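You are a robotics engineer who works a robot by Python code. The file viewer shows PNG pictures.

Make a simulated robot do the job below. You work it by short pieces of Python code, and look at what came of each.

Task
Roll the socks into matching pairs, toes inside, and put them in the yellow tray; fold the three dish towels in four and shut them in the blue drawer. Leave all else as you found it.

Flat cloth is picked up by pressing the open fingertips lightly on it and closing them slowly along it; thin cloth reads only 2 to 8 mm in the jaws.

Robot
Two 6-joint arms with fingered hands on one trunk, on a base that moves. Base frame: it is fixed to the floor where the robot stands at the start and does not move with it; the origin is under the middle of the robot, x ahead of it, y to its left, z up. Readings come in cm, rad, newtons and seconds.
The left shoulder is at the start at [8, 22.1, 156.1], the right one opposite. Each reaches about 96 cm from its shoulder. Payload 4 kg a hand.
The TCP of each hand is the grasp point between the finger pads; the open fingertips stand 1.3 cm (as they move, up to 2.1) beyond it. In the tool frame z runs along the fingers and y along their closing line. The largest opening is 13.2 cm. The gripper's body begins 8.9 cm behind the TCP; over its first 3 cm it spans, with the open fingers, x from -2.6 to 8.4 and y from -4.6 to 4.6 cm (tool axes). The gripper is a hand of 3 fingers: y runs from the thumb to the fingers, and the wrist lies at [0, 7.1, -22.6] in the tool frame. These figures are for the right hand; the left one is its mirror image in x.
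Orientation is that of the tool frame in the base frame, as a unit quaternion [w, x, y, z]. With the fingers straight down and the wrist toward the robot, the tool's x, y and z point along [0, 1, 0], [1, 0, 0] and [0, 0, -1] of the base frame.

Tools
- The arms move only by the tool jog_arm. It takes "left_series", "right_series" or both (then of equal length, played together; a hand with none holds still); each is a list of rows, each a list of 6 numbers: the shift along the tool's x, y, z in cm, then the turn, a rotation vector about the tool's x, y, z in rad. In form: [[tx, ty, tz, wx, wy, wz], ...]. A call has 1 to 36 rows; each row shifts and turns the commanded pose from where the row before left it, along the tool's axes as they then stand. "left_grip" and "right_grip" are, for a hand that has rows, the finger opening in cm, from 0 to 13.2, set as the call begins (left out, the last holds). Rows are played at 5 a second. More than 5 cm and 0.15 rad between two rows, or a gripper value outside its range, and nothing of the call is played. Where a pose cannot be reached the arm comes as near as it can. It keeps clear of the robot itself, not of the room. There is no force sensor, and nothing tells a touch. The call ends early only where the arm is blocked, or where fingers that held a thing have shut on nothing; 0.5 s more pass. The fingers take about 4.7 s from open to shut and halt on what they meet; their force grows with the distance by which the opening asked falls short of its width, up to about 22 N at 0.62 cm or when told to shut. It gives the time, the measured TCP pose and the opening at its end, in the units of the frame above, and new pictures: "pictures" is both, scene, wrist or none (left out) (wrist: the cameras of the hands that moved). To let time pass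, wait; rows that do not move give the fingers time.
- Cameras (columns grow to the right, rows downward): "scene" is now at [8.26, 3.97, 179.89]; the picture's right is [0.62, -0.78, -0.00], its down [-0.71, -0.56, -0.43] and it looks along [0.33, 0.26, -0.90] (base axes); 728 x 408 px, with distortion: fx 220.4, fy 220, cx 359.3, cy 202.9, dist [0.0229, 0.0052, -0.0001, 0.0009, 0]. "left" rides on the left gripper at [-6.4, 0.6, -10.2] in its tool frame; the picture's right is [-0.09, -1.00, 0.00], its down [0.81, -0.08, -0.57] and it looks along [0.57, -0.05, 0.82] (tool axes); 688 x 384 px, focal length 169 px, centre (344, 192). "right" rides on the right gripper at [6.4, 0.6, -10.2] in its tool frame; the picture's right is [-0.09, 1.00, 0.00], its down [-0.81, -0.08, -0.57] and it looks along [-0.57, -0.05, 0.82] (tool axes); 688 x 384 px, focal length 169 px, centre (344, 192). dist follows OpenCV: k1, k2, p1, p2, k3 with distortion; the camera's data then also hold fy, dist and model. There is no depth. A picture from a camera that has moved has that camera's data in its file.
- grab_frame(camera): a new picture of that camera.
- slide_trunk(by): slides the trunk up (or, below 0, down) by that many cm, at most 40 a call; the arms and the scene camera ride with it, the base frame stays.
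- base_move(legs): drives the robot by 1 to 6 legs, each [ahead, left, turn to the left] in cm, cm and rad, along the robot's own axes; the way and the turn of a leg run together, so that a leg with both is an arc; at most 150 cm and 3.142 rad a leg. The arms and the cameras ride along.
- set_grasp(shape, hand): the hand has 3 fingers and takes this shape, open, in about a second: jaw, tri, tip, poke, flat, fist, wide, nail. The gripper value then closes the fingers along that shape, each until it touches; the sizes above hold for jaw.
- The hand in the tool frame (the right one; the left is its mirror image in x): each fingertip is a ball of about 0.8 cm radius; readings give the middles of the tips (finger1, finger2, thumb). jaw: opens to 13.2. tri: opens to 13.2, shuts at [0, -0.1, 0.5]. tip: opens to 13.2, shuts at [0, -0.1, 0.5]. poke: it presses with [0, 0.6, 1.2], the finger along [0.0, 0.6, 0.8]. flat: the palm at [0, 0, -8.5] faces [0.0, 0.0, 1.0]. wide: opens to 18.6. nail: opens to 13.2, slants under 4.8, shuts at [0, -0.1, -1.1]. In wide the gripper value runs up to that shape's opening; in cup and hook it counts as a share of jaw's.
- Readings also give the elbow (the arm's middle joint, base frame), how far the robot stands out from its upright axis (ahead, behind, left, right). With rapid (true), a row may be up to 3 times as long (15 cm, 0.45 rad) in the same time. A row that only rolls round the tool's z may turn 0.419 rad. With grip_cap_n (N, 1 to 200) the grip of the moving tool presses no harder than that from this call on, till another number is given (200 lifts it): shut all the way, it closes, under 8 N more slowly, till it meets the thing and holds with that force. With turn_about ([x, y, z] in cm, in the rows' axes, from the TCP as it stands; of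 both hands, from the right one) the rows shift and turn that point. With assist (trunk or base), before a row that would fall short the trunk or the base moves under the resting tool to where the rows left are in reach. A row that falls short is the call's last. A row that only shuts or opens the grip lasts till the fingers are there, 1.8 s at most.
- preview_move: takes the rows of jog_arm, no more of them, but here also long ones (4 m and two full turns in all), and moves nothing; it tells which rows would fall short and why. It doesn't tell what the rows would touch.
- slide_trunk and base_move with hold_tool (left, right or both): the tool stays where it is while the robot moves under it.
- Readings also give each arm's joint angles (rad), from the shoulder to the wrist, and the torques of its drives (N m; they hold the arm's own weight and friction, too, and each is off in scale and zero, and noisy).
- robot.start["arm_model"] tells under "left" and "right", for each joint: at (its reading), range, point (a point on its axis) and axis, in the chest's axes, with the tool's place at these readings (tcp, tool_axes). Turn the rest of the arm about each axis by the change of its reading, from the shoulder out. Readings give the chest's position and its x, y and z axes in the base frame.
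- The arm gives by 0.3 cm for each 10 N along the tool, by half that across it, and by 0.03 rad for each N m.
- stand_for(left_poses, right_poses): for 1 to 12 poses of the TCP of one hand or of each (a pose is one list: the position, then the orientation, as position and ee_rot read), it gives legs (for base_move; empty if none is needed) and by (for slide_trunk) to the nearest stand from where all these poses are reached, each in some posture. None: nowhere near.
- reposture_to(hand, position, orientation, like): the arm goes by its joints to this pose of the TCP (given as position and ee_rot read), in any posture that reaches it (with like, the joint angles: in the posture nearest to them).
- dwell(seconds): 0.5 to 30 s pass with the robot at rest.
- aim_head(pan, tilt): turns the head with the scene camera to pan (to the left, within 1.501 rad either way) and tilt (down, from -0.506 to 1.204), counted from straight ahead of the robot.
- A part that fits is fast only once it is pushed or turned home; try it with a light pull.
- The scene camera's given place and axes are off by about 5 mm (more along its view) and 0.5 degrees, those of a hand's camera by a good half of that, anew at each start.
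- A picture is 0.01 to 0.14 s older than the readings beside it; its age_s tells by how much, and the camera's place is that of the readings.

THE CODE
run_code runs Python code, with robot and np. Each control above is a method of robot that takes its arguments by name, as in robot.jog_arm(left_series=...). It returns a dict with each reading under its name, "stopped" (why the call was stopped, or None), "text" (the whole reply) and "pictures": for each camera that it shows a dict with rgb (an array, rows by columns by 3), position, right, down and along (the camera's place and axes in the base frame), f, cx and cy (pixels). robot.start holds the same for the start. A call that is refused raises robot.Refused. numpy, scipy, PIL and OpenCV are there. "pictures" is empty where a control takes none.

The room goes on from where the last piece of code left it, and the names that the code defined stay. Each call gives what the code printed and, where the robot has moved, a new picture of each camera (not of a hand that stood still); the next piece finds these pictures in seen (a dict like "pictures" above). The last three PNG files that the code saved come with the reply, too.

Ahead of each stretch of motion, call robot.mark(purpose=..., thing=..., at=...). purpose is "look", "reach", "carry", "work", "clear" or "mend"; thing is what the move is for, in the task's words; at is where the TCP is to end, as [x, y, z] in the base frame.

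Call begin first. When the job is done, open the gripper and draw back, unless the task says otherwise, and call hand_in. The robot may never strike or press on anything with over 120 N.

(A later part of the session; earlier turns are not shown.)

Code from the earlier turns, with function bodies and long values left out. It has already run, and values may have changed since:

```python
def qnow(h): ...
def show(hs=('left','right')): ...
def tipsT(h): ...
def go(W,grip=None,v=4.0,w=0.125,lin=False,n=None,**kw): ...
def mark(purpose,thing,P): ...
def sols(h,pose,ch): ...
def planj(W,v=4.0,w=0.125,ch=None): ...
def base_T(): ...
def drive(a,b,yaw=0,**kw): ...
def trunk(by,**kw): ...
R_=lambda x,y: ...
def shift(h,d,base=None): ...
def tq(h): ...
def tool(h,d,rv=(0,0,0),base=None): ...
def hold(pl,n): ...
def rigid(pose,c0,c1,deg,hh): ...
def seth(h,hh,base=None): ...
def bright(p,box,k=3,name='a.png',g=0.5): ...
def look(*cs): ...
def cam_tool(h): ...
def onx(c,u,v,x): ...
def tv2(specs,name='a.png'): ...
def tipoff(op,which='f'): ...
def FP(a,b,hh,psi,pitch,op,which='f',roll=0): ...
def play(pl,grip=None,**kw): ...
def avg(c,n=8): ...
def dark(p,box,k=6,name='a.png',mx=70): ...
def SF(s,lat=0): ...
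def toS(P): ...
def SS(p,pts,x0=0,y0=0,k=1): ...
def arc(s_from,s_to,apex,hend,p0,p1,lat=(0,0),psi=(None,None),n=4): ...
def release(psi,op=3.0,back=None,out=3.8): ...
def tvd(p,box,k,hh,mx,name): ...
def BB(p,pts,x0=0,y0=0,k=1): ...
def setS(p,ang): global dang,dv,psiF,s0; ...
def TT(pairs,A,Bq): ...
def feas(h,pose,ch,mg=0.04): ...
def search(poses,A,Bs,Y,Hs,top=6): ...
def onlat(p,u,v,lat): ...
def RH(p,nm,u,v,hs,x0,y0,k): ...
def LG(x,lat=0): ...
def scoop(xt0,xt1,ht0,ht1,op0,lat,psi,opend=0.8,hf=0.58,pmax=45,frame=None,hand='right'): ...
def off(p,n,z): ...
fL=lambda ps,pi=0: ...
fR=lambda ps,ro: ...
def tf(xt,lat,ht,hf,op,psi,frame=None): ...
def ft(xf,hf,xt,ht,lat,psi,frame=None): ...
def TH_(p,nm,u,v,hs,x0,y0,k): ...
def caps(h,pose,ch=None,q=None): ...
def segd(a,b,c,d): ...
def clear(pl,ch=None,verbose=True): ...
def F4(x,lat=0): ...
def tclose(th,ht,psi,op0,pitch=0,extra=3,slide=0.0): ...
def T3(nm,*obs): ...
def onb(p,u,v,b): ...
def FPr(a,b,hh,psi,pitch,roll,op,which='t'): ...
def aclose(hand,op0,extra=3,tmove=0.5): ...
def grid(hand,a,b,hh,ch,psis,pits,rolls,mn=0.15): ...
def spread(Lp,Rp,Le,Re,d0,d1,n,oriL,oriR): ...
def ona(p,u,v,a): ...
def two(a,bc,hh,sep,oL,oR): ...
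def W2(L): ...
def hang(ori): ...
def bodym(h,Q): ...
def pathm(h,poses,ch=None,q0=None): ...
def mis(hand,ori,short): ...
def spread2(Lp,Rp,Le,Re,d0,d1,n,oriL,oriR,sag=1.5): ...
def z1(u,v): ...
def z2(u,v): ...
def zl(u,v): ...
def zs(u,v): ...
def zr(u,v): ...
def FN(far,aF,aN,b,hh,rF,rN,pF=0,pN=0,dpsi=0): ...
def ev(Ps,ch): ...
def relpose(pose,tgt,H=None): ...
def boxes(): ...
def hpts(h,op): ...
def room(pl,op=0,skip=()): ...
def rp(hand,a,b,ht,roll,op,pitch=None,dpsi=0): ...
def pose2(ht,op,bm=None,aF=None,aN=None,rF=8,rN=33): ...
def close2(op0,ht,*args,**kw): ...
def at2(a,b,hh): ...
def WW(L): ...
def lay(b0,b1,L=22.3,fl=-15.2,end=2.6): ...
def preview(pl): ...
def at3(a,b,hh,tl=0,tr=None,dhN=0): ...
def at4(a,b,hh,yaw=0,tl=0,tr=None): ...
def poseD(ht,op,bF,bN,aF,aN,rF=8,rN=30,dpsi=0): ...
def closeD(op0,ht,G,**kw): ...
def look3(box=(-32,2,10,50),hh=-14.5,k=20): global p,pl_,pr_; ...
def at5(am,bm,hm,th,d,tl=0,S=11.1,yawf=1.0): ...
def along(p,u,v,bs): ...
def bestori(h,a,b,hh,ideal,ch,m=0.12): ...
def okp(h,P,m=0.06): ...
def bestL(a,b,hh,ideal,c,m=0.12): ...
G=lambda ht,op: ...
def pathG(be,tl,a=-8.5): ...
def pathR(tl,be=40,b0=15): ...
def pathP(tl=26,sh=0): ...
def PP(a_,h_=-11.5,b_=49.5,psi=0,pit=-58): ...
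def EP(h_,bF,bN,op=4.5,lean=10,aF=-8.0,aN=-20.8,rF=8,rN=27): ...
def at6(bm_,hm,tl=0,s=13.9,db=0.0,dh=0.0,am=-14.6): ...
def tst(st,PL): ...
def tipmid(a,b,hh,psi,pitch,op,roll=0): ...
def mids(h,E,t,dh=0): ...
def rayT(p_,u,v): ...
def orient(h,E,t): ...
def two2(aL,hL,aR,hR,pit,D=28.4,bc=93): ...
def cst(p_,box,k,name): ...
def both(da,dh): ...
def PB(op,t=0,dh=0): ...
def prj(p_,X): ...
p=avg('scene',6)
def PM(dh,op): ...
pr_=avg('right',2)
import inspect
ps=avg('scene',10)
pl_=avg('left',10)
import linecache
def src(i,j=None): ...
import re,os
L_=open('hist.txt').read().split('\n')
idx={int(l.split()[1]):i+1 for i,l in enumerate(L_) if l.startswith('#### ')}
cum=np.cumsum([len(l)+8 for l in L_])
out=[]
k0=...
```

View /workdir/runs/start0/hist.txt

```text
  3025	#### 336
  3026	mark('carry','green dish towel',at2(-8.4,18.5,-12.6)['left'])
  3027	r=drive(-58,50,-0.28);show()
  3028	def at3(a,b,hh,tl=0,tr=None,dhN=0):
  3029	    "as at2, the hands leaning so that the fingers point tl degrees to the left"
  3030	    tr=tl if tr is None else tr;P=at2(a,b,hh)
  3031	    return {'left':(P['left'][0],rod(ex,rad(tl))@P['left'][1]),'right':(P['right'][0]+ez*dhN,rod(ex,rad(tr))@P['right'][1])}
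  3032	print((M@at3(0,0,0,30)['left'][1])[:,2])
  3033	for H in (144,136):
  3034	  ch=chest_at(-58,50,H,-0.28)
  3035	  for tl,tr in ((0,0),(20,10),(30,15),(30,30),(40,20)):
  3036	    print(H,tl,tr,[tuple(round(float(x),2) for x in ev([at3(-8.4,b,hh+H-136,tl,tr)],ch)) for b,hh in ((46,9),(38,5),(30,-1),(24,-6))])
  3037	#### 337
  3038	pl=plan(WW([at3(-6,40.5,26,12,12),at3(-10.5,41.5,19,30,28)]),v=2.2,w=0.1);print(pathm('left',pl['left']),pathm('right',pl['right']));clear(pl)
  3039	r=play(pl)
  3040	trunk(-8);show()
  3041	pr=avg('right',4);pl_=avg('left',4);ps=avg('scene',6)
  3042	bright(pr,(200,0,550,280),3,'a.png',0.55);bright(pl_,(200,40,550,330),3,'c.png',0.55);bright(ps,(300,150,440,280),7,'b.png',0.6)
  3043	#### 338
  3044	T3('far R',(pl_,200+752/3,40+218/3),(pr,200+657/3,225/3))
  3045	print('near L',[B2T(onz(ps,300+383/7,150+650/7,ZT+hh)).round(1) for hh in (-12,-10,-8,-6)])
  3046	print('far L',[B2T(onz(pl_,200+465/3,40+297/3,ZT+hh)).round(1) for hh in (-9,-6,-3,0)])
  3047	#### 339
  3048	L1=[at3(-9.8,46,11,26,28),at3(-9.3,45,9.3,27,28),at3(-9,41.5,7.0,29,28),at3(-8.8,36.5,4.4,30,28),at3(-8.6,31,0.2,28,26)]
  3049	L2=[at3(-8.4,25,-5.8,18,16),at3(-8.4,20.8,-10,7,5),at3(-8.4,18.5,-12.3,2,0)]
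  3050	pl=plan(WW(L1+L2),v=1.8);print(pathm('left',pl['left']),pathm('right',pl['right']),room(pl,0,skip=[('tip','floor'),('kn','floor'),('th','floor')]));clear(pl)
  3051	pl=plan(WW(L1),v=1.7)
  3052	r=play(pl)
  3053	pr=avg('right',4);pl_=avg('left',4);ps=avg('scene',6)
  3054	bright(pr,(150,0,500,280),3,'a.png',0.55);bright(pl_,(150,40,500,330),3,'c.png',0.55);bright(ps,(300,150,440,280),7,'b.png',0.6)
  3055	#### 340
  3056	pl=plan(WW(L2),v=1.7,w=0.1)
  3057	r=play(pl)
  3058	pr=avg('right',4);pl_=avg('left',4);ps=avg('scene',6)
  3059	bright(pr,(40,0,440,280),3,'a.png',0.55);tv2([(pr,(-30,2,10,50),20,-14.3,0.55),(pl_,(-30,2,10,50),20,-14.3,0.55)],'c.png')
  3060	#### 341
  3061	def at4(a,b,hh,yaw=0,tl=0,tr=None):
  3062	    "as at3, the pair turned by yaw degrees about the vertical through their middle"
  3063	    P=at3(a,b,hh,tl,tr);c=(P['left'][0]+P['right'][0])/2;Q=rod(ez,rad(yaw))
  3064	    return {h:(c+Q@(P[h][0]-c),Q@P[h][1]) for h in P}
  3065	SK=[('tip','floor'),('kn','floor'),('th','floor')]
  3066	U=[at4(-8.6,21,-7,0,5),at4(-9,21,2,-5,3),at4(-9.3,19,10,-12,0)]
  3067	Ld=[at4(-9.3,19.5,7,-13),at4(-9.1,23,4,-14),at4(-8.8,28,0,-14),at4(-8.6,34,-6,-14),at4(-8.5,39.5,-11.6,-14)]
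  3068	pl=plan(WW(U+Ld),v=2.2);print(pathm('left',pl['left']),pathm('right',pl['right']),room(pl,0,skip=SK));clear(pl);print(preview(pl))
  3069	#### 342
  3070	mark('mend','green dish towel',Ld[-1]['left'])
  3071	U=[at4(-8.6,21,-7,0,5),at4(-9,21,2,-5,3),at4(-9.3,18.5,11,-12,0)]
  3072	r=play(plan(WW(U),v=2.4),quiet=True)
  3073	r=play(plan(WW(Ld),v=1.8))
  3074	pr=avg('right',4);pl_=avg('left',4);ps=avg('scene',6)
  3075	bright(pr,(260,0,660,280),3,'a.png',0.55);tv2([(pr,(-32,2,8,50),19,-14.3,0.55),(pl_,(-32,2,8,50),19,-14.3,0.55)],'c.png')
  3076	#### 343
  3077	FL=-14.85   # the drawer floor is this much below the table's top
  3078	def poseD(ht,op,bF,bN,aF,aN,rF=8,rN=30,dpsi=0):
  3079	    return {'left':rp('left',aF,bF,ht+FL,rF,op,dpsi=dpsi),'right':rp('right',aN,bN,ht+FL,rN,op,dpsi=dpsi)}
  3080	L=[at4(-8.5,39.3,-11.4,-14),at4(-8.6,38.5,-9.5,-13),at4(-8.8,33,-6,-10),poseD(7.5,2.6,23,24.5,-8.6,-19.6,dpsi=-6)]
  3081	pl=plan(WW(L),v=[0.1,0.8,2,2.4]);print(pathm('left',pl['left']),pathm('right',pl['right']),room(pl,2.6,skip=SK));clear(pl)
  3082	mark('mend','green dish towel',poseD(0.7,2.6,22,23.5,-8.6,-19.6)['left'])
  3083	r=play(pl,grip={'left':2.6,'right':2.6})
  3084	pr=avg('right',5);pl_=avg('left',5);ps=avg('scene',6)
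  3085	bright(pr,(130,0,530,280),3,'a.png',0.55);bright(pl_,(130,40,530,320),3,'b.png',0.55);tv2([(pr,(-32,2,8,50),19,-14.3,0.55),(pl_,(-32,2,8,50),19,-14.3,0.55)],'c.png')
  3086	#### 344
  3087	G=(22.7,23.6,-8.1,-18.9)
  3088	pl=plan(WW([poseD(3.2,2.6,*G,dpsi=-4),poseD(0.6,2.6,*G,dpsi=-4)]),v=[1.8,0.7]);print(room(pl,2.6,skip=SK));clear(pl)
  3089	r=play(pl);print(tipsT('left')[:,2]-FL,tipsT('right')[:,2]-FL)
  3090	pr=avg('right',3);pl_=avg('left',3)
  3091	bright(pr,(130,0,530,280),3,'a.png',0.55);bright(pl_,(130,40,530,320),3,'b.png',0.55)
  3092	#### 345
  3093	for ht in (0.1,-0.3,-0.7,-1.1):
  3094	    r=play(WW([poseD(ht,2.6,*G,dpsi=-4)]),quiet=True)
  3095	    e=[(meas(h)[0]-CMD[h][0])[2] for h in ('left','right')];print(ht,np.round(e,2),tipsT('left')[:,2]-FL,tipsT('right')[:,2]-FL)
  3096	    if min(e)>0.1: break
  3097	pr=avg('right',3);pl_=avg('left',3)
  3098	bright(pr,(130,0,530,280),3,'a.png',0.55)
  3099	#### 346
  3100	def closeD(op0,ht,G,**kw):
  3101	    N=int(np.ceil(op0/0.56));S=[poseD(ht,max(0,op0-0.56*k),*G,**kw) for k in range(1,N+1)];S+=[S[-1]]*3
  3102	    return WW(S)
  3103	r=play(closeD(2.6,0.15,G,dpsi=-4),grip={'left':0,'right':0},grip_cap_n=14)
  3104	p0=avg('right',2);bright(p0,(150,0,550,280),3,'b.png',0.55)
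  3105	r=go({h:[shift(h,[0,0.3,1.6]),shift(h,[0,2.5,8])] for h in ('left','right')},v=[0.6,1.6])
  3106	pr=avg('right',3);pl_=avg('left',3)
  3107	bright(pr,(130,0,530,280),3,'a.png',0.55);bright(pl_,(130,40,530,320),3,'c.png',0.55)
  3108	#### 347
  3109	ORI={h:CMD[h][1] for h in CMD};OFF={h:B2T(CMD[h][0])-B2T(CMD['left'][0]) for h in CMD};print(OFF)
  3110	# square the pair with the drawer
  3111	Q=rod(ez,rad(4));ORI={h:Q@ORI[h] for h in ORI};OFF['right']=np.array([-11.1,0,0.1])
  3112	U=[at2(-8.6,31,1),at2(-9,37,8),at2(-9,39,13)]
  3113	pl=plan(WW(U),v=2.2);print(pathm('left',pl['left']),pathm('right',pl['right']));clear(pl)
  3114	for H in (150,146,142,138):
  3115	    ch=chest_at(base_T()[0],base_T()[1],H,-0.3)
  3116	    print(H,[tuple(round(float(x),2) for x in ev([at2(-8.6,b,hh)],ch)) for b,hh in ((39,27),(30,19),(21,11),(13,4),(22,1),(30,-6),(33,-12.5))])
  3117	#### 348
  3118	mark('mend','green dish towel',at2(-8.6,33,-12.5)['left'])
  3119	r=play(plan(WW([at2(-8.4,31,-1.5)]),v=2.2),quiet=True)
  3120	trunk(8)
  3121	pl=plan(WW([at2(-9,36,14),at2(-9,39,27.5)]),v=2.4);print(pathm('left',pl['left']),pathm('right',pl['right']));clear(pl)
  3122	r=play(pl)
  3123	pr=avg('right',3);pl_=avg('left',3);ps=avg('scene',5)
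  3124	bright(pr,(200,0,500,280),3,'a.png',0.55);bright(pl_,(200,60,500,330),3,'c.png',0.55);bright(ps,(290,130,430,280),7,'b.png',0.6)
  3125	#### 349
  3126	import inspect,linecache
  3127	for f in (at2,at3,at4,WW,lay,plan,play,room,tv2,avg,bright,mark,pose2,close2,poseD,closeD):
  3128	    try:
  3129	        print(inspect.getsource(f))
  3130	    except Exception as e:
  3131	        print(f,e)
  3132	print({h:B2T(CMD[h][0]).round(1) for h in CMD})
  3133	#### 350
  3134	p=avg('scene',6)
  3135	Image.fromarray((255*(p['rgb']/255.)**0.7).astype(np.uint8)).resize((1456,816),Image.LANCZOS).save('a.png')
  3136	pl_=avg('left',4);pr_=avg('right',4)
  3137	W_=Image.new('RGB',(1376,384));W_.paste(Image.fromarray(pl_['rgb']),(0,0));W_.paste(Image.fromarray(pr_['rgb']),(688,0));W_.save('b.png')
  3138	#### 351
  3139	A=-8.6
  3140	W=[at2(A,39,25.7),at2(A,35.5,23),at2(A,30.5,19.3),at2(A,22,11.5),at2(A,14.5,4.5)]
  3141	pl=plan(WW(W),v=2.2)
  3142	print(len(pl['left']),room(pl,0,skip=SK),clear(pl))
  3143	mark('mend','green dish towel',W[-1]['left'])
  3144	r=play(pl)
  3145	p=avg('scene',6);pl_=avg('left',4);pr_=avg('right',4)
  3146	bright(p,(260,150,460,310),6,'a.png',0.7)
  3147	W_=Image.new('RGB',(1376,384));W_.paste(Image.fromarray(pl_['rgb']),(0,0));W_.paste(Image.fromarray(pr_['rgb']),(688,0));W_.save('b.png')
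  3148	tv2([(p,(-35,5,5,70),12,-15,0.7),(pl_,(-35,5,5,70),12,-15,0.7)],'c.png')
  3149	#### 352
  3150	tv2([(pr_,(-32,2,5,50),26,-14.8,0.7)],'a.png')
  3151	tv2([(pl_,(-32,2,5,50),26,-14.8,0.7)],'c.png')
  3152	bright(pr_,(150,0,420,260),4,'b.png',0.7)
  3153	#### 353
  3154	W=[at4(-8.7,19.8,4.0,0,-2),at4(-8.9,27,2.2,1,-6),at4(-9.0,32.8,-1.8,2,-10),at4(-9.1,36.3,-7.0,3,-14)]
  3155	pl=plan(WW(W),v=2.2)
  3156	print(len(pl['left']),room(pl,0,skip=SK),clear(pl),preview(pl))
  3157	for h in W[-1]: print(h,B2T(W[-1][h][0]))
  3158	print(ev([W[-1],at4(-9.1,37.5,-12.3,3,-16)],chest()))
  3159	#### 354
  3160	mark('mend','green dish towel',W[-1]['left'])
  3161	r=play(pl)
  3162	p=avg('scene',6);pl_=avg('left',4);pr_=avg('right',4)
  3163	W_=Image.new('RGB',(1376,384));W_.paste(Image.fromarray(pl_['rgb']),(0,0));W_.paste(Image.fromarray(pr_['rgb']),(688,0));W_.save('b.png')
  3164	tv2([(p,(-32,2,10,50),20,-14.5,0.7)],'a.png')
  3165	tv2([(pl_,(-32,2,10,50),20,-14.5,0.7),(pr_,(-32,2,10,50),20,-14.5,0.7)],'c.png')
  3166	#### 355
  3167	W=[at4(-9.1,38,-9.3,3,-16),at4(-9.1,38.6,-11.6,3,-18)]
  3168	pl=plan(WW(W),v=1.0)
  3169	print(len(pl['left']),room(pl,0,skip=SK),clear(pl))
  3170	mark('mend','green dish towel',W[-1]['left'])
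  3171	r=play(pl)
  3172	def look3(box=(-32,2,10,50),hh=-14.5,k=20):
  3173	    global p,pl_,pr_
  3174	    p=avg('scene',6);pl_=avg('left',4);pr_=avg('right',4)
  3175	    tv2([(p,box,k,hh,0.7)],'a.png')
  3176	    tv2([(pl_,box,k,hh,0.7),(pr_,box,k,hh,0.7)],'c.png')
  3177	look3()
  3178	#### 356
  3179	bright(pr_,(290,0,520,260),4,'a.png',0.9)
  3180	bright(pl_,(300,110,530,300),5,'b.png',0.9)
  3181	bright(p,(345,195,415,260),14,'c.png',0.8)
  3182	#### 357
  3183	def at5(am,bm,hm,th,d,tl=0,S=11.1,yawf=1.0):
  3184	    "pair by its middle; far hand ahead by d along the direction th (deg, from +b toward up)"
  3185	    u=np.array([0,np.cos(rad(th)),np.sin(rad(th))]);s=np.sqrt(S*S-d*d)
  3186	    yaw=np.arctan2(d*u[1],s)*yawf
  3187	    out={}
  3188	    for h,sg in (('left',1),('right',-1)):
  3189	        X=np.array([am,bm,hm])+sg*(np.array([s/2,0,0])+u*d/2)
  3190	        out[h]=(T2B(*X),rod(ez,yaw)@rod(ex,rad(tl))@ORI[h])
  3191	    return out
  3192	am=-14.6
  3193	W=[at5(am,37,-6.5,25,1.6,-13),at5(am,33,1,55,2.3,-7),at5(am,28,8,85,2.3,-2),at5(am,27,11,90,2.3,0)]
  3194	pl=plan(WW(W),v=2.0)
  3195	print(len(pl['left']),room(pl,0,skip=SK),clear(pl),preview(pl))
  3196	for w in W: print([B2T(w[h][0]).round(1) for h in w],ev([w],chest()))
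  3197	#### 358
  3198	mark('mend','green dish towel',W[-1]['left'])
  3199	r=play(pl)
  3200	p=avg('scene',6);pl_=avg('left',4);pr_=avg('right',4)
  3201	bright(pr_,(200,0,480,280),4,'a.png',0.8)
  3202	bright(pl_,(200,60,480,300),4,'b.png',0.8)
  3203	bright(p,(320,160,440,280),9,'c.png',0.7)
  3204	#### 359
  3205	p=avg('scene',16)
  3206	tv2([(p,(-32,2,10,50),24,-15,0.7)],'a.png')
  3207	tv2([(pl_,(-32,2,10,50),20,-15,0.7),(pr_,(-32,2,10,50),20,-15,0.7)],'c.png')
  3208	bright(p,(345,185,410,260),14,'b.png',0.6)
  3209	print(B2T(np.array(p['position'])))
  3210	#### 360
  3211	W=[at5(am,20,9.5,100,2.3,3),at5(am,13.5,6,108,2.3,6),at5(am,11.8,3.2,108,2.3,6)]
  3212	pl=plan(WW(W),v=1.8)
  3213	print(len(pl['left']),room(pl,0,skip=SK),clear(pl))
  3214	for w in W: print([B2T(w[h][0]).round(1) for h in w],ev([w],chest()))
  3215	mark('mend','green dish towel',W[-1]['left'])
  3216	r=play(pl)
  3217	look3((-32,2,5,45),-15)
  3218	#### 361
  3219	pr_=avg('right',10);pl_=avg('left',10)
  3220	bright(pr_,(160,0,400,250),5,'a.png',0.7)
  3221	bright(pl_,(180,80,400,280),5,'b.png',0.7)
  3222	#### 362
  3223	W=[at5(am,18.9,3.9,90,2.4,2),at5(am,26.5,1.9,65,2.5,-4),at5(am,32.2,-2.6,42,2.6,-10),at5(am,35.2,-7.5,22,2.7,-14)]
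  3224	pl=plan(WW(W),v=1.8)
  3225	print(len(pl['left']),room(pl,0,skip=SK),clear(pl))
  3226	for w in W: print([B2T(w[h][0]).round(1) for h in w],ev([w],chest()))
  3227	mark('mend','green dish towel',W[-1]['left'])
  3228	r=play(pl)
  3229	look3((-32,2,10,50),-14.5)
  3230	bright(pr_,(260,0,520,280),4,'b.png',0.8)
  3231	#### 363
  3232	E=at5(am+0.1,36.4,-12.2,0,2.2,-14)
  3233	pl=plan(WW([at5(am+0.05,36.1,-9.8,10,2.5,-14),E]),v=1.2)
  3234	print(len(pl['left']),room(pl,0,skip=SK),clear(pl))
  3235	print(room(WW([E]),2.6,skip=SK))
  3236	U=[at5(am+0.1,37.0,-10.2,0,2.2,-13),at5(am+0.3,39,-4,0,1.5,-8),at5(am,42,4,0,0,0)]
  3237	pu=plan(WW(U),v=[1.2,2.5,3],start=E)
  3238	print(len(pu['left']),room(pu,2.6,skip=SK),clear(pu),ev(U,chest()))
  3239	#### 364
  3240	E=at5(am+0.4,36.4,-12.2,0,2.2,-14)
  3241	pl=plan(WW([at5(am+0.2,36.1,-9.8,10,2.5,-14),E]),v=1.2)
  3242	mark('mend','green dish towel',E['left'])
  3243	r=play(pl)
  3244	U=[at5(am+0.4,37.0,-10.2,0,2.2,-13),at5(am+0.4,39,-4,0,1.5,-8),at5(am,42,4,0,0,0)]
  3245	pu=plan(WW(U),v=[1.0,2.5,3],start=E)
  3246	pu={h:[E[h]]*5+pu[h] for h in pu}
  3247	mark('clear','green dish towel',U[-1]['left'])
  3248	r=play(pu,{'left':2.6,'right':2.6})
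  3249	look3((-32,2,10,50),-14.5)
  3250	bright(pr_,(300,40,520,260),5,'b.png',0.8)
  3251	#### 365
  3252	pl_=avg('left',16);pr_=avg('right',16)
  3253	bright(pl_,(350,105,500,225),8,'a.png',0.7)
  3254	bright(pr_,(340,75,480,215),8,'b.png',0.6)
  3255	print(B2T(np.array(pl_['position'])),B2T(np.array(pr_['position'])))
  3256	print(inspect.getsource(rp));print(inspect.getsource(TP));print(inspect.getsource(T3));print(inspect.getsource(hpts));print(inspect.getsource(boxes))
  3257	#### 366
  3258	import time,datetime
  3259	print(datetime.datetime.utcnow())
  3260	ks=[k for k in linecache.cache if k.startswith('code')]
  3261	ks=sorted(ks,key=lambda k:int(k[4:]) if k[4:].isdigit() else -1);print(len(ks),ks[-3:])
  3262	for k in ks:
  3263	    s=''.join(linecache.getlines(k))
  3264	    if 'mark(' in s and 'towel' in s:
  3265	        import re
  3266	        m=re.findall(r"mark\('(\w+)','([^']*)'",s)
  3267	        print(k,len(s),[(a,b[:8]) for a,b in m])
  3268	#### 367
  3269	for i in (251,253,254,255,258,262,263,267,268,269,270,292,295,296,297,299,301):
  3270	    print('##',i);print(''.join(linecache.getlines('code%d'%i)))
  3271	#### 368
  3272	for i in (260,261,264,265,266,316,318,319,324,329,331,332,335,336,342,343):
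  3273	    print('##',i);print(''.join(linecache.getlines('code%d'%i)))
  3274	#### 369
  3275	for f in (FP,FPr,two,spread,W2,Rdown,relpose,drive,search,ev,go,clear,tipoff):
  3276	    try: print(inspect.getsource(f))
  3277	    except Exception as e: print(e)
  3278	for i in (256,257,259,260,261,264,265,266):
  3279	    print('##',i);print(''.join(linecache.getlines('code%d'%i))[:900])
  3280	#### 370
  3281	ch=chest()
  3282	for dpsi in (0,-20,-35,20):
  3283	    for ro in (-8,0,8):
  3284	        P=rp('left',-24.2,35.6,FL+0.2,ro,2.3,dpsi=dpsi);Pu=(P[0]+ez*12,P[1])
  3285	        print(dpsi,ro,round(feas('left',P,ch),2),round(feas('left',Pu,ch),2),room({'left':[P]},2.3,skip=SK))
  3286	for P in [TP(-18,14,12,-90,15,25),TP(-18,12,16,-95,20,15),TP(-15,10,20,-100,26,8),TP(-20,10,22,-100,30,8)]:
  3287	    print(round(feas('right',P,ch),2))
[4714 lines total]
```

View /workdir/runs/start0/hist.txt

```text
  3288	#### 371
  3289	PL=rp('left',-24.0,35.8,FL+9,0,2.3,dpsi=-10)
  3290	W={'left':[TP(-14,42,3,87,0,-5),PL],'right':[(T2B(-19,27,6),CMD['right'][1]),TP(-17,15,6,-90,5,28)]}
  3291	pl=plan(W,v=3.0);print(pathm('left',pl['left']),pathm('right',pl['right']),room(pl,2.6,skip=SK));c=clear(pl)
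  3292	assert c[0]>1.5
  3293	mark('mend','green dish towel',rp('left',-24.0,35.8,FL+0.2,0,2.3,dpsi=-10))
  3294	r=play(pl,grip={'left':2.3,'right':4.5})
  3295	pl_=avg('left',8);pr_=avg('right',8);p=avg('scene',6)
  3296	tv2([(pl_,(-30,0,14,46),25,-14.7,0.6),(pr_,(-30,0,14,46),25,-14.7,0.6)],'c.png')
  3297	bright(pl_,(230,20,600,300),3,'a.png',0.6)
  3298	#### 372
  3299	G=lambda ht,op: rp('left',-23.95,35.0,FL+ht,0,op,dpsi=9)
  3300	pl=plan({'left':[G(3,2.3),G(0.15,2.3)]},v=[2,0.8]);print(pathm('left',pl['left']),room(pl,2.3,skip=SK))
  3301	r=play(pl);print(tipsT('left'))
  3302	p0=avg('left',3);bright(p0,(230,60,480,280),4,'b.png',0.5)
  3303	S=[G(0.12,max(0,2.3-0.56*k)) for k in range(1,6)];S+=[S[-1]]*3
  3304	r=play({'left':S},grip={'left':0},grip_cap_n=14);print(tipsT('left'))
  3305	r=go({'left':[shift('left',[0.1,0,1.5]),shift('left',[0.8,0,5])]},v=[0.6,1.4])
  3306	pl_=avg('left',4);pr_=avg('right',4)
  3307	bright(pl_,(200,20,560,300),3,'a.png',0.5);bright(pr_,(130,90,380,290),4,'c.png',0.55)
  3308	#### 373
  3309	mark('mend','green dish towel',TP(-5,39,58,75,70))
  3310	trunk(12);show();print(chest()[0],base_T())
  3311	stand=(-27,119,0)
  3312	Lf=relpose(TP(26,121,58,92,70),stand);Rf=relpose(TP(22,100,32,-108,60,0),stand)
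  3313	print(B2T(Lf[0]),B2T(Rf[0]))
  3314	Wl=[TP(-20,33,16,90,8),TP(-16,33,34,82,32),TP(-12,35,49,77,56),Lf]
  3315	Wr=[TP(-17,12,20,-98,14,22),TP(-16,12,23,-106,28,14),TP(-15,14,28,-116,45,5),Rf]
  3316	pl=plan({'left':Wl,'right':Wr},v=3.0);print(pathm('left',pl['left']),pathm('right',pl['right']),len(pl['left']));clear(pl);print(preview(pl))
  3317	#### 374
  3318	Wl=[TP(-20,31,16,90,8),TP(-16,30.5,34,82,32),TP(-12,33,49,77,56),Lf]
  3319	Wr=[TP(-17,11,20,-98,14,22),TP(-16,11,23,-106,28,14),TP(-15,13,28,-116,45,5),Rf]
  3320	pl=plan({'left':Wl,'right':Wr},v=2.8);print(pathm('left',pl['left']),pathm('right',pl['right']),len(pl['left']));clear(pl)
  3321	r=play(pl)
  3322	pl_=avg('left',3);pr=avg('right',4);ps=avg('scene',4)
  3323	bright(pr,(0,0,688,384),2,'a.png',0.55);bright(ps,(280,120,460,300),5,'b.png',0.55)
  3324	#### 375
  3325	mark('mend','green dish towel',TP(26,121,58,92,70))
  3326	r=drive(*stand);show();print(r['stopped'])
  3327	upd(robot.dwell(seconds=2.5))
  3328	pl_=avg('left',3);pr=avg('right',3);ps=avg('scene',5)
  3329	bright(pr,(140,30,450,220),4,'a.png',0.42);bright(ps,(320,105,410,225),9,'b.png',0.55);bright(pl_,(0,0,380,210),3,'c.png',0.6)
  3330	#### 376
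  3331	Lp=B2T(CMD['left'][0]);print(Lp,B2T(np.array(pr['position'])))
  3332	def along(p,u,v,bs):
  3333	    return [(np.round(onb(p,u,v,b),1),round(float(np.linalg.norm(onb(p,u,v,b)-Lp)),1)) for b in bs]
  3334	print(inspect.getsource(onb))
  3335	for nm,u,v in [('cornerA',1018,258),('lobe bottom',985,425),('cornerB',1012,197),('hemA mid',600,358),('hemA top',185,468),('short lobe',640,495),('short lobe2',658,552)]:
  3336	    print(nm,along(pr,140+u/4,30+v/4,(112,115,118,121,124)))
  3337	for nm,u,v in [('right lobe',540,868),('right lobe edge',595,820),('tip',435,860),('left lobe',300,795),('dark',260,690)]:
  3338	    print(nm,[B2T(onz(ps,320+u/9,105+v/9,ZT+hh)).round(1) for hh in (6,12,18,24,28)])
  3339	T3('C2',(pl_,143/3,343/3),(ps,320+260/9,105+690/9))
  3340	#### 377
  3341	ch=chest()
  3342	for psi in (92,75,60,45,30):
  3343	    print('L',psi,[round(feas('left',TP(a,b,58,psi,70),ch),2) for a,b in ((26,121),(20,124),(16,128),(12,124),(20,134))])
  3344	for psi in (-30,-15,0,15,30):
  3345	    print('R',psi,[[round(feas('right',TP(a,b,21,psi,0,ro),ch),2) for ro in (60,75)] for a,b in ((27,109),(20,112),(14,114),(10,118),(14,124))])
  3346	for P in [TP(16,101,34,0,-20,10),TP(16,101,34,-20,-20,10),TP(27,101,19,0,-10,0),TP(35,101,13,0,-15,0),TP(26,101,11,0,-40,0),TP(20,101,3,0,-50,0),TP(20,101,3,-20,-50,0)]:
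  3347	    print(round(feas('right',P,ch),2),end=' ')
  3348	#### 378
  3349	def bestori(h,a,b,hh,ideal,ch,m=0.12):
  3350	    R0=TP(0,0,0,*ideal)[1];out=[]
  3351	    for psi in range(-90,31,15):
  3352	        for pit in range(-60,21,20):
  3353	            for ro in range(-20,61,20):
  3354	                R=TP(0,0,0,psi,pit,ro)[1];out.append((np.degrees(np.linalg.norm(Rot.from_matrix(R0.T@R).as_rotvec())),psi,pit,ro))
  3355	    out.sort()
  3356	    for d,psi,pit,ro in out:
  3357	        f=feas(h,TP(a,b,hh,psi,pit,ro),ch)
  3358	        if f>m: return round(d),psi,pit,ro,round(f,2)
  3359	t0=time.time()
  3360	for ba in (-27,):
  3361	    c=chest_at(ba,119,156.1,0)
  3362	    for a,hh,idl in [(16,34,(0,0,0)),(20.5,25,(0,0,0)),(27,19,(0,0,0)),(35.5,13,(0,0,0)),(27,11,(0,-40,0)),(20,3,(0,-55,0))]:
  3363	        print(ba,a,hh,bestori('right',a,100,hh,idl,c),round(time.time()-t0))
  3364	#### 379
  3365	ch=chest();res=[]
  3366	for a in (6,12,18,24,30):
  3367	  for b in (116,124,132,140):
  3368	    bl=None
  3369	    for psi in range(-10,80,10):
  3370	        for pit in (70,55,40,25):
  3371	            for ro in (0,-15,15):
  3372	                if feas('left',TP(a,b,56,psi,pit,ro),ch)>0.08: bl=(psi,pit,ro);break
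  3373	            if bl:break
  3374	        if bl:break
  3375	    if not bl: continue
  3376	    t=rad(bl[0]-92);ca=a+2.6*np.cos(t)+12*np.sin(t);cb=b+2.6*np.sin(t)-12*np.cos(t);br=None
  3377	    for psi in range(30,-50,-10):
  3378	        for ro in (75,60,45):
  3379	            for pit in (0,-15,15):
  3380	                if feas('right',TP(ca,cb,18.5,psi,pit,ro),ch)>0.08: br=(psi,pit,ro);break
  3381	            if br:break
  3382	        if br:break
  3383	    if br: res.append((br[0]-(bl[0]-92),a,b,bl,round(ca),round(cb),br))
  3384	for x in sorted(res,reverse=True)[:12]:print(x)
  3385	#### 380
  3386	res=[]
  3387	for la,lb in ((9,132),(10,135),(13,134)):
  3388	  for lpsi in (42,47,52):
  3389	    t=rad(lpsi-92);ca=la+2.6*np.cos(t)+12*np.sin(t);cb=lb+2.6*np.sin(t)-12*np.cos(t)
  3390	    Wl=[TP((26+la)/2,(121+lb)/2,57.5,(92+lpsi)/2,70,-7),TP(la,lb,57,lpsi,70,-15)]
  3391	    for rpsi in (-5,-15):
  3392	        Wr=[TP((22+ca)/2-2,104,27,-60,20,45),TP(ca-1,cb-10,22,rpsi-8,-12,65)]
  3393	        pl=plan({'left':Wl,'right':Wr},v=2.6,w=0.13)
  3394	        fin=plan({'right':[TP(ca-1,cb+1,20,rpsi,-15,65)]},start={h:pl[h][-1] for h in pl})
  3395	        print(la,lb,lpsi,rpsi,round(ca),round(cb),pathm('left',pl['left']),pathm('right',pl['right']+fin['right']),len(pl['left']))
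  3396	#### 381
  3397	res=[]
  3398	def okp(h,P,m=0.06):
  3399	    if feas(h,P,ch)<m: return False
  3400	    x=pathm(h,[P]);return x[0]>m and x[1]>0.8
  3401	for a in (12,18,24,30,36):
  3402	  for b in (124,132,140,147):
  3403	    bl=None
  3404	    for psi in range(20,90,5):
  3405	        for pit,ro in ((70,-15),(80,-15),(70,-30),(85,-30),(85,0)):
  3406	            if okp('left',TP(a,b,57,psi,pit,ro)): bl=(psi,pit,ro);break
  3407	        if bl:break
  3408	    if not bl: continue
  3409	    Rl=TP(0,0,0,*bl)[1]@TP(0,0,0,92,70)[1].T;t=np.arctan2(Rl[1,0]-Rl[0,1],Rl[0,0]+Rl[1,1])
  3410	    ca=a+2.6*np.cos(t)+12*np.sin(t);cb=b+2.6*np.sin(t)-12*np.cos(t);br=None
  3411	    for psi in range(25,-50,-5):
  3412	        for ro in (75,60):
  3413	            if okp('right',TP(ca,cb-1,20,psi,0,ro)) and okp('right',TP(ca,cb-6,21,psi-8,0,ro)): br=(psi,0,ro);break
  3414	        if br:break
  3415	    if br: res.append((round(br[0]-np.degrees(t)),a,b,bl,round(np.degrees(t)),round(ca),round(cb),br))
  3416	for x in sorted(res,reverse=True)[:10]:print(x)
  3417	#### 382
  3418	Wl=[TP(19,131,57.5,60,78,-14),TP(12,140,57,26,85,-30)]
  3419	for mid in [TP(14,106,27,-65,25,45),TP(14,108,27,-70,30,40),TP(15,108,26,-60,20,50)]:
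  3420	  for end in [TP(6,120,21.5,-20,0,75),TP(6,121,21.5,-16,0,75)]:
  3421	    pl=plan({'left':Wl,'right':[mid,end]},v=2.4,w=0.13)
  3422	    print(pathm('left',pl['left']),pathm('right',pl['right']),len(pl['left']))
  3423	print(preview(pl));clear(pl)
  3424	#### 383
  3425	pl=plan({'left':Wl,'right':[TP(15,108,26,-60,20,50),TP(6,120.5,21.5,-17,0,75)]},v=1.9,w=0.11)
  3426	mark('mend','green dish towel',TP(7,129,20.5,-5,0,75))
  3427	r=play(pl,grip={'right':5})
  3428	upd(robot.dwell(seconds=2.5))
  3429	pl_=avg('left',3);pr=avg('right',3);ps=avg('scene',5)
  3430	bright(pr,(150,0,550,280),3,'a.png',0.45);bright(ps,(250,130,370,270),8,'b.png',0.55);bright(pl_,(0,0,400,384),2,'c.png',0.6)
  3431	#### 384
  3432	pr=avg('right',8);ps=avg('scene',12)
  3433	bright(pr,(280,60,400,180),9,'a.png',0.5);bright(ps,(300,205,345,258),20,'b.png',0.55)
  3434	for nm,u,v in [('corner',583,455),('bot',540,465),('left',440,408),('edge mid',562,200),('edge top',548,20)]:
  3435	    print(nm,[onb(pr,150+u/3,v/3,b) for b in (126,128,130,132,134)])
  3436	for nm,u,v in [('hook',660,915),('bot',585,962),('leftb',505,910),('edge',620,835),('edge2',555,740)]:
  3437	    print(nm,[B2T(onz(ps,250+u/8,130+v/8,ZT+hh)).round(1) for hh in (15,17,19,21,25,30)])
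  3438	#### 385
  3439	W=[TP(6.6,126.5,20.2,-9,0,76),TP(7.0,130.4,19.8,-6,0,77)]
  3440	pl=plan({'right':W},v=[1.8,1.2]);print(pathm('right',pl['right']))
  3441	r=play(pl);print(tipsT('right'))
  3442	pr=avg('right',4);ps=avg('scene',8)
  3443	bright(pr,(240,60,460,260),5,'a.png',0.5);bright(ps,(300,205,365,270),14,'b.png',0.55)
  3444	#### 386
  3445	P=shift('right',[0,-0.25,0])
  3446	r=play({'right':[P]*11},grip={'right':0},grip_cap_n=14)
  3447	pr=avg('right',3);bright(pr,(240,60,460,260),4,'a.png',0.5)
  3448	Lp=B2T(CMD['left'][0]);Rp=B2T(CMD['right'][0]);d0=np.linalg.norm(Lp-Rp);print(d0)
  3449	ch=chest()
  3450	for a,hh in ((18,34),(22,34),(22,32)):
  3451	    print(a,hh,[(o,round(feas('right',TP(a,101,hh,*o),ch),2)) for o in ((-60,-60,20),(-45,-50,30),(-60,-30,40),(-70,-10,40),(-85,8,20),(-45,-60,0),(-30,-70,0))],round(feas('left',TP(a,138,hh,92,10,-20),ch),2))
  3452	#### 387
  3453	bc=120.5;sep=37.6
  3454	oL=(92,10,-20);oR=(-45,-55,25)
  3455	W=spread(Lp,Rp,np.array([18,bc+sep/2,35.]),np.array([18,bc-sep/2,35.]),d0-0.3,sep,6,oL,oR)
  3456	for w in zip(W['left'],W['right']): print(B2T(w[0][0]).round(1),B2T(w[1][0]).round(1),round(feas('left',w[0],ch),2),round(feas('right',w[1],ch),2))
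  3457	pl=plan(W,v=2.6);print(pathm('left',pl['left']),pathm('right',pl['right']));clear(pl);print(preview(pl))
  3458	#### 388
  3459	ols=[(48,76,-22),(66,66,-18),(80,52,-18),(88,38,-20),(92,24,-21),(92,14,-22)]
  3460	W['left']=[(w[0],TP(0,0,0,*o)[1]) for w,o in zip(W['left'],ols)]
  3461	print([round(feas('left',w,ch),2) for w in W['left']])
  3462	pl=plan(W,v=2.6,w=0.12);print(pathm('left',pl['left']),pathm('right',pl['right']))
  3463	mark('mend','green dish towel',W['left'][-1])
  3464	r=play(pl)
  3465	upd(robot.dwell(seconds=1.0))
  3466	pr=avg('right',2);ps=avg('scene',4);pl_=avg('left',2)
  3467	bright(ps,(270,140,440,270),7,'b.png',0.55)
  3468	#### 389
  3469	pr=avg('right',6);ps=avg('scene',10);pl_=avg('left',6)
  3470	for nm,u,v in [('botL',437,597),('bot mid',620,575),('bot R',910,515),('topsil',560,383),('white',550,440),('crease',555,483)]:
  3471	    print(nm,[B2T(onz(ps,270+u/7,140+v/7,ZT+hh)).round(1) for hh in (1,4,25,29,32)])
  3472	bright(pl_,(310,110,660,250),4,'a.png',0.45);bright(pr,(0,0,400,240),3,'c.png',0.4);bright(ps,(295,180,425,235),11,'b.png',0.45)
  3473	#### 390
  3474	sep=39.8
  3475	W={'left':[TP(18,bc+sep/2,35,92,14,-22)],'right':[TP(18,bc-sep/2,35,*oR)]}
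  3476	r=play(plan(W,n=4))
  3477	upd(robot.dwell(seconds=1.0))
  3478	pr=avg('right',6);ps=avg('scene',10);pl_=avg('left',6)
  3479	bright(pl_,(290,110,688,250),3,'a.png',0.45);bright(pr,(0,0,400,240),3,'c.png',0.4);bright(ps,(285,180,425,235),10,'b.png',0.45)
  3480	#### 391
  3481	for nm,u,v in [('e0',0,135),('e1',230,245),('e2',440,348),('e3',700,497),('e4',740,550),('corner',790,625)]:
  3482	    print(nm,[B2T(onz(pr,u/3,v/3,ZT+hh)).round(1) for hh in (0,3,6,9,12)])
  3483	for nm,u,v in [('botL',475,447),('b1',730,407),('b2',950,355),('b3',1180,315),('leftedge',300,320)]:
  3484	    print(nm,[B2T(onz(ps,285+u/10,180+v/10,ZT+hh)).round(1) for hh in (0,3,6,9,12,18)])
  3485	bright(pl_,(200,0,500,250),4,'a.png',0.8)
  3486	#### 392
  3487	sep=39.6;bc=122.5
  3488	LW=[two(17,bc-0.8,29.5,sep,(92,12,-20),(-40,-55,20)),two(20,bc,25,sep,(92,10,-15),(-28,-50,12)),two(25,bc,20.5,sep,(92,10,-10),(-12,-44,4))]
  3489	pl=plan(W2(LW),v=1.8);print(pathm('left',pl['left']),pathm('right',pl['right']))
  3490	mark('mend','green dish towel',LW[-1][0])
  3491	r=play(pl)
  3492	pr=avg('right',4);ps=avg('scene',8);pl_=avg('left',4)
  3493	bright(ps,(285,160,435,260),8,'a.png',0.5)
  3494	tv2([(pr,(0,45,86,150),12,0,0.5),(pl_,(0,45,86,150),12,0,0.5)],'c.png')
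  3495	tv2([(ps,(0,45,86,150),16,0,0.5)],'b.png')
  3496	#### 393
  3497	pr=avg('right',10);pl_=avg('left',10)
  3498	bright(pl_,(320,120,688,250),4,'a.png',0.4);bright(pr,(130,0,400,240),5,'c.png',0.38)
  3499	#### 394
  3500	LW=[(TP(27.5,142.8,17.5,92,10,-8),TP(29,103.8,17,-6,-28,2)),(TP(30,143.3,14,92,10,-8),TP(32,104.5,13.5,-5,-10,2))]
  3501	pl=plan(W2(LW),v=1.6);print(pathm('left',pl['left']),pathm('right',pl['right']))
  3502	r=play(pl)
  3503	pr=avg('right',5);ps=avg('scene',8);pl_=avg('left',5)
  3504	bright(pr,(130,0,480,280),3,'a.png',0.42)
  3505	tv2([(pr,(5,45,88,120),20,0,0.5),(pl_,(5,45,88,150),16,0,0.5)],'c.png')
  3506	tv2([(ps,(0,45,86,150),16,0,0.5)],'b.png')
  3507	#### 395
  3508	LW=[(TP(27.5,142.8,17.5,92,10,-8),TP(29,103.8,17,-10,-34,4)),(TP(30,143.3,14,92,10,-8),TP(32,104.5,13.5,-10,-21,6))]
  3509	pl=plan(W2(LW),v=1.6);print(pathm('left',pl['left']),pathm('right',pl['right']))
  3510	r=play(pl)
  3511	pr=avg('right',5);ps=avg('scene',8);pl_=avg('left',5)
  3512	bright(pr,(130,0,480,280),3,'a.png',0.42)
  3513	tv2([(pr,(5,45,88,120),20,0,0.5),(pl_,(5,45,88,150),16,0,0.5)],'c.png')
  3514	tv2([(ps,(0,45,86,150),16,0,0.5)],'b.png')
  3515	#### 396
  3516	ch=chest()
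  3517	for psi in (-165,-150,-135,-120,-105):
  3518	    print(psi,[(ro,round(feas('right',TP(20,133,0.8,psi,0,ro),ch),2),round(feas('right',TP(20,133,9,psi,0,ro),ch),2)) for ro in (0,10,20,30)])
  3519	Rend=TP(19.5,132,9,-145,0,12)
  3520	for Lend in [TP(35,147,12,92,12,-8),TP(36,146,12,70,12,-8)]:
  3521	    pl=plan({'left':[CMD['left'],TP(33,145,13,85,11,-8),Lend],'right':[TP(30,104,18,-20,-25,12),TP(22,116,17,-85,0,25),Rend]},v=3,w=0.14)
  3522	    print(pathm('left',pl['left']),pathm('right',pl['right']),len(pl['left']));clear(pl)
[4714 lines total]
```

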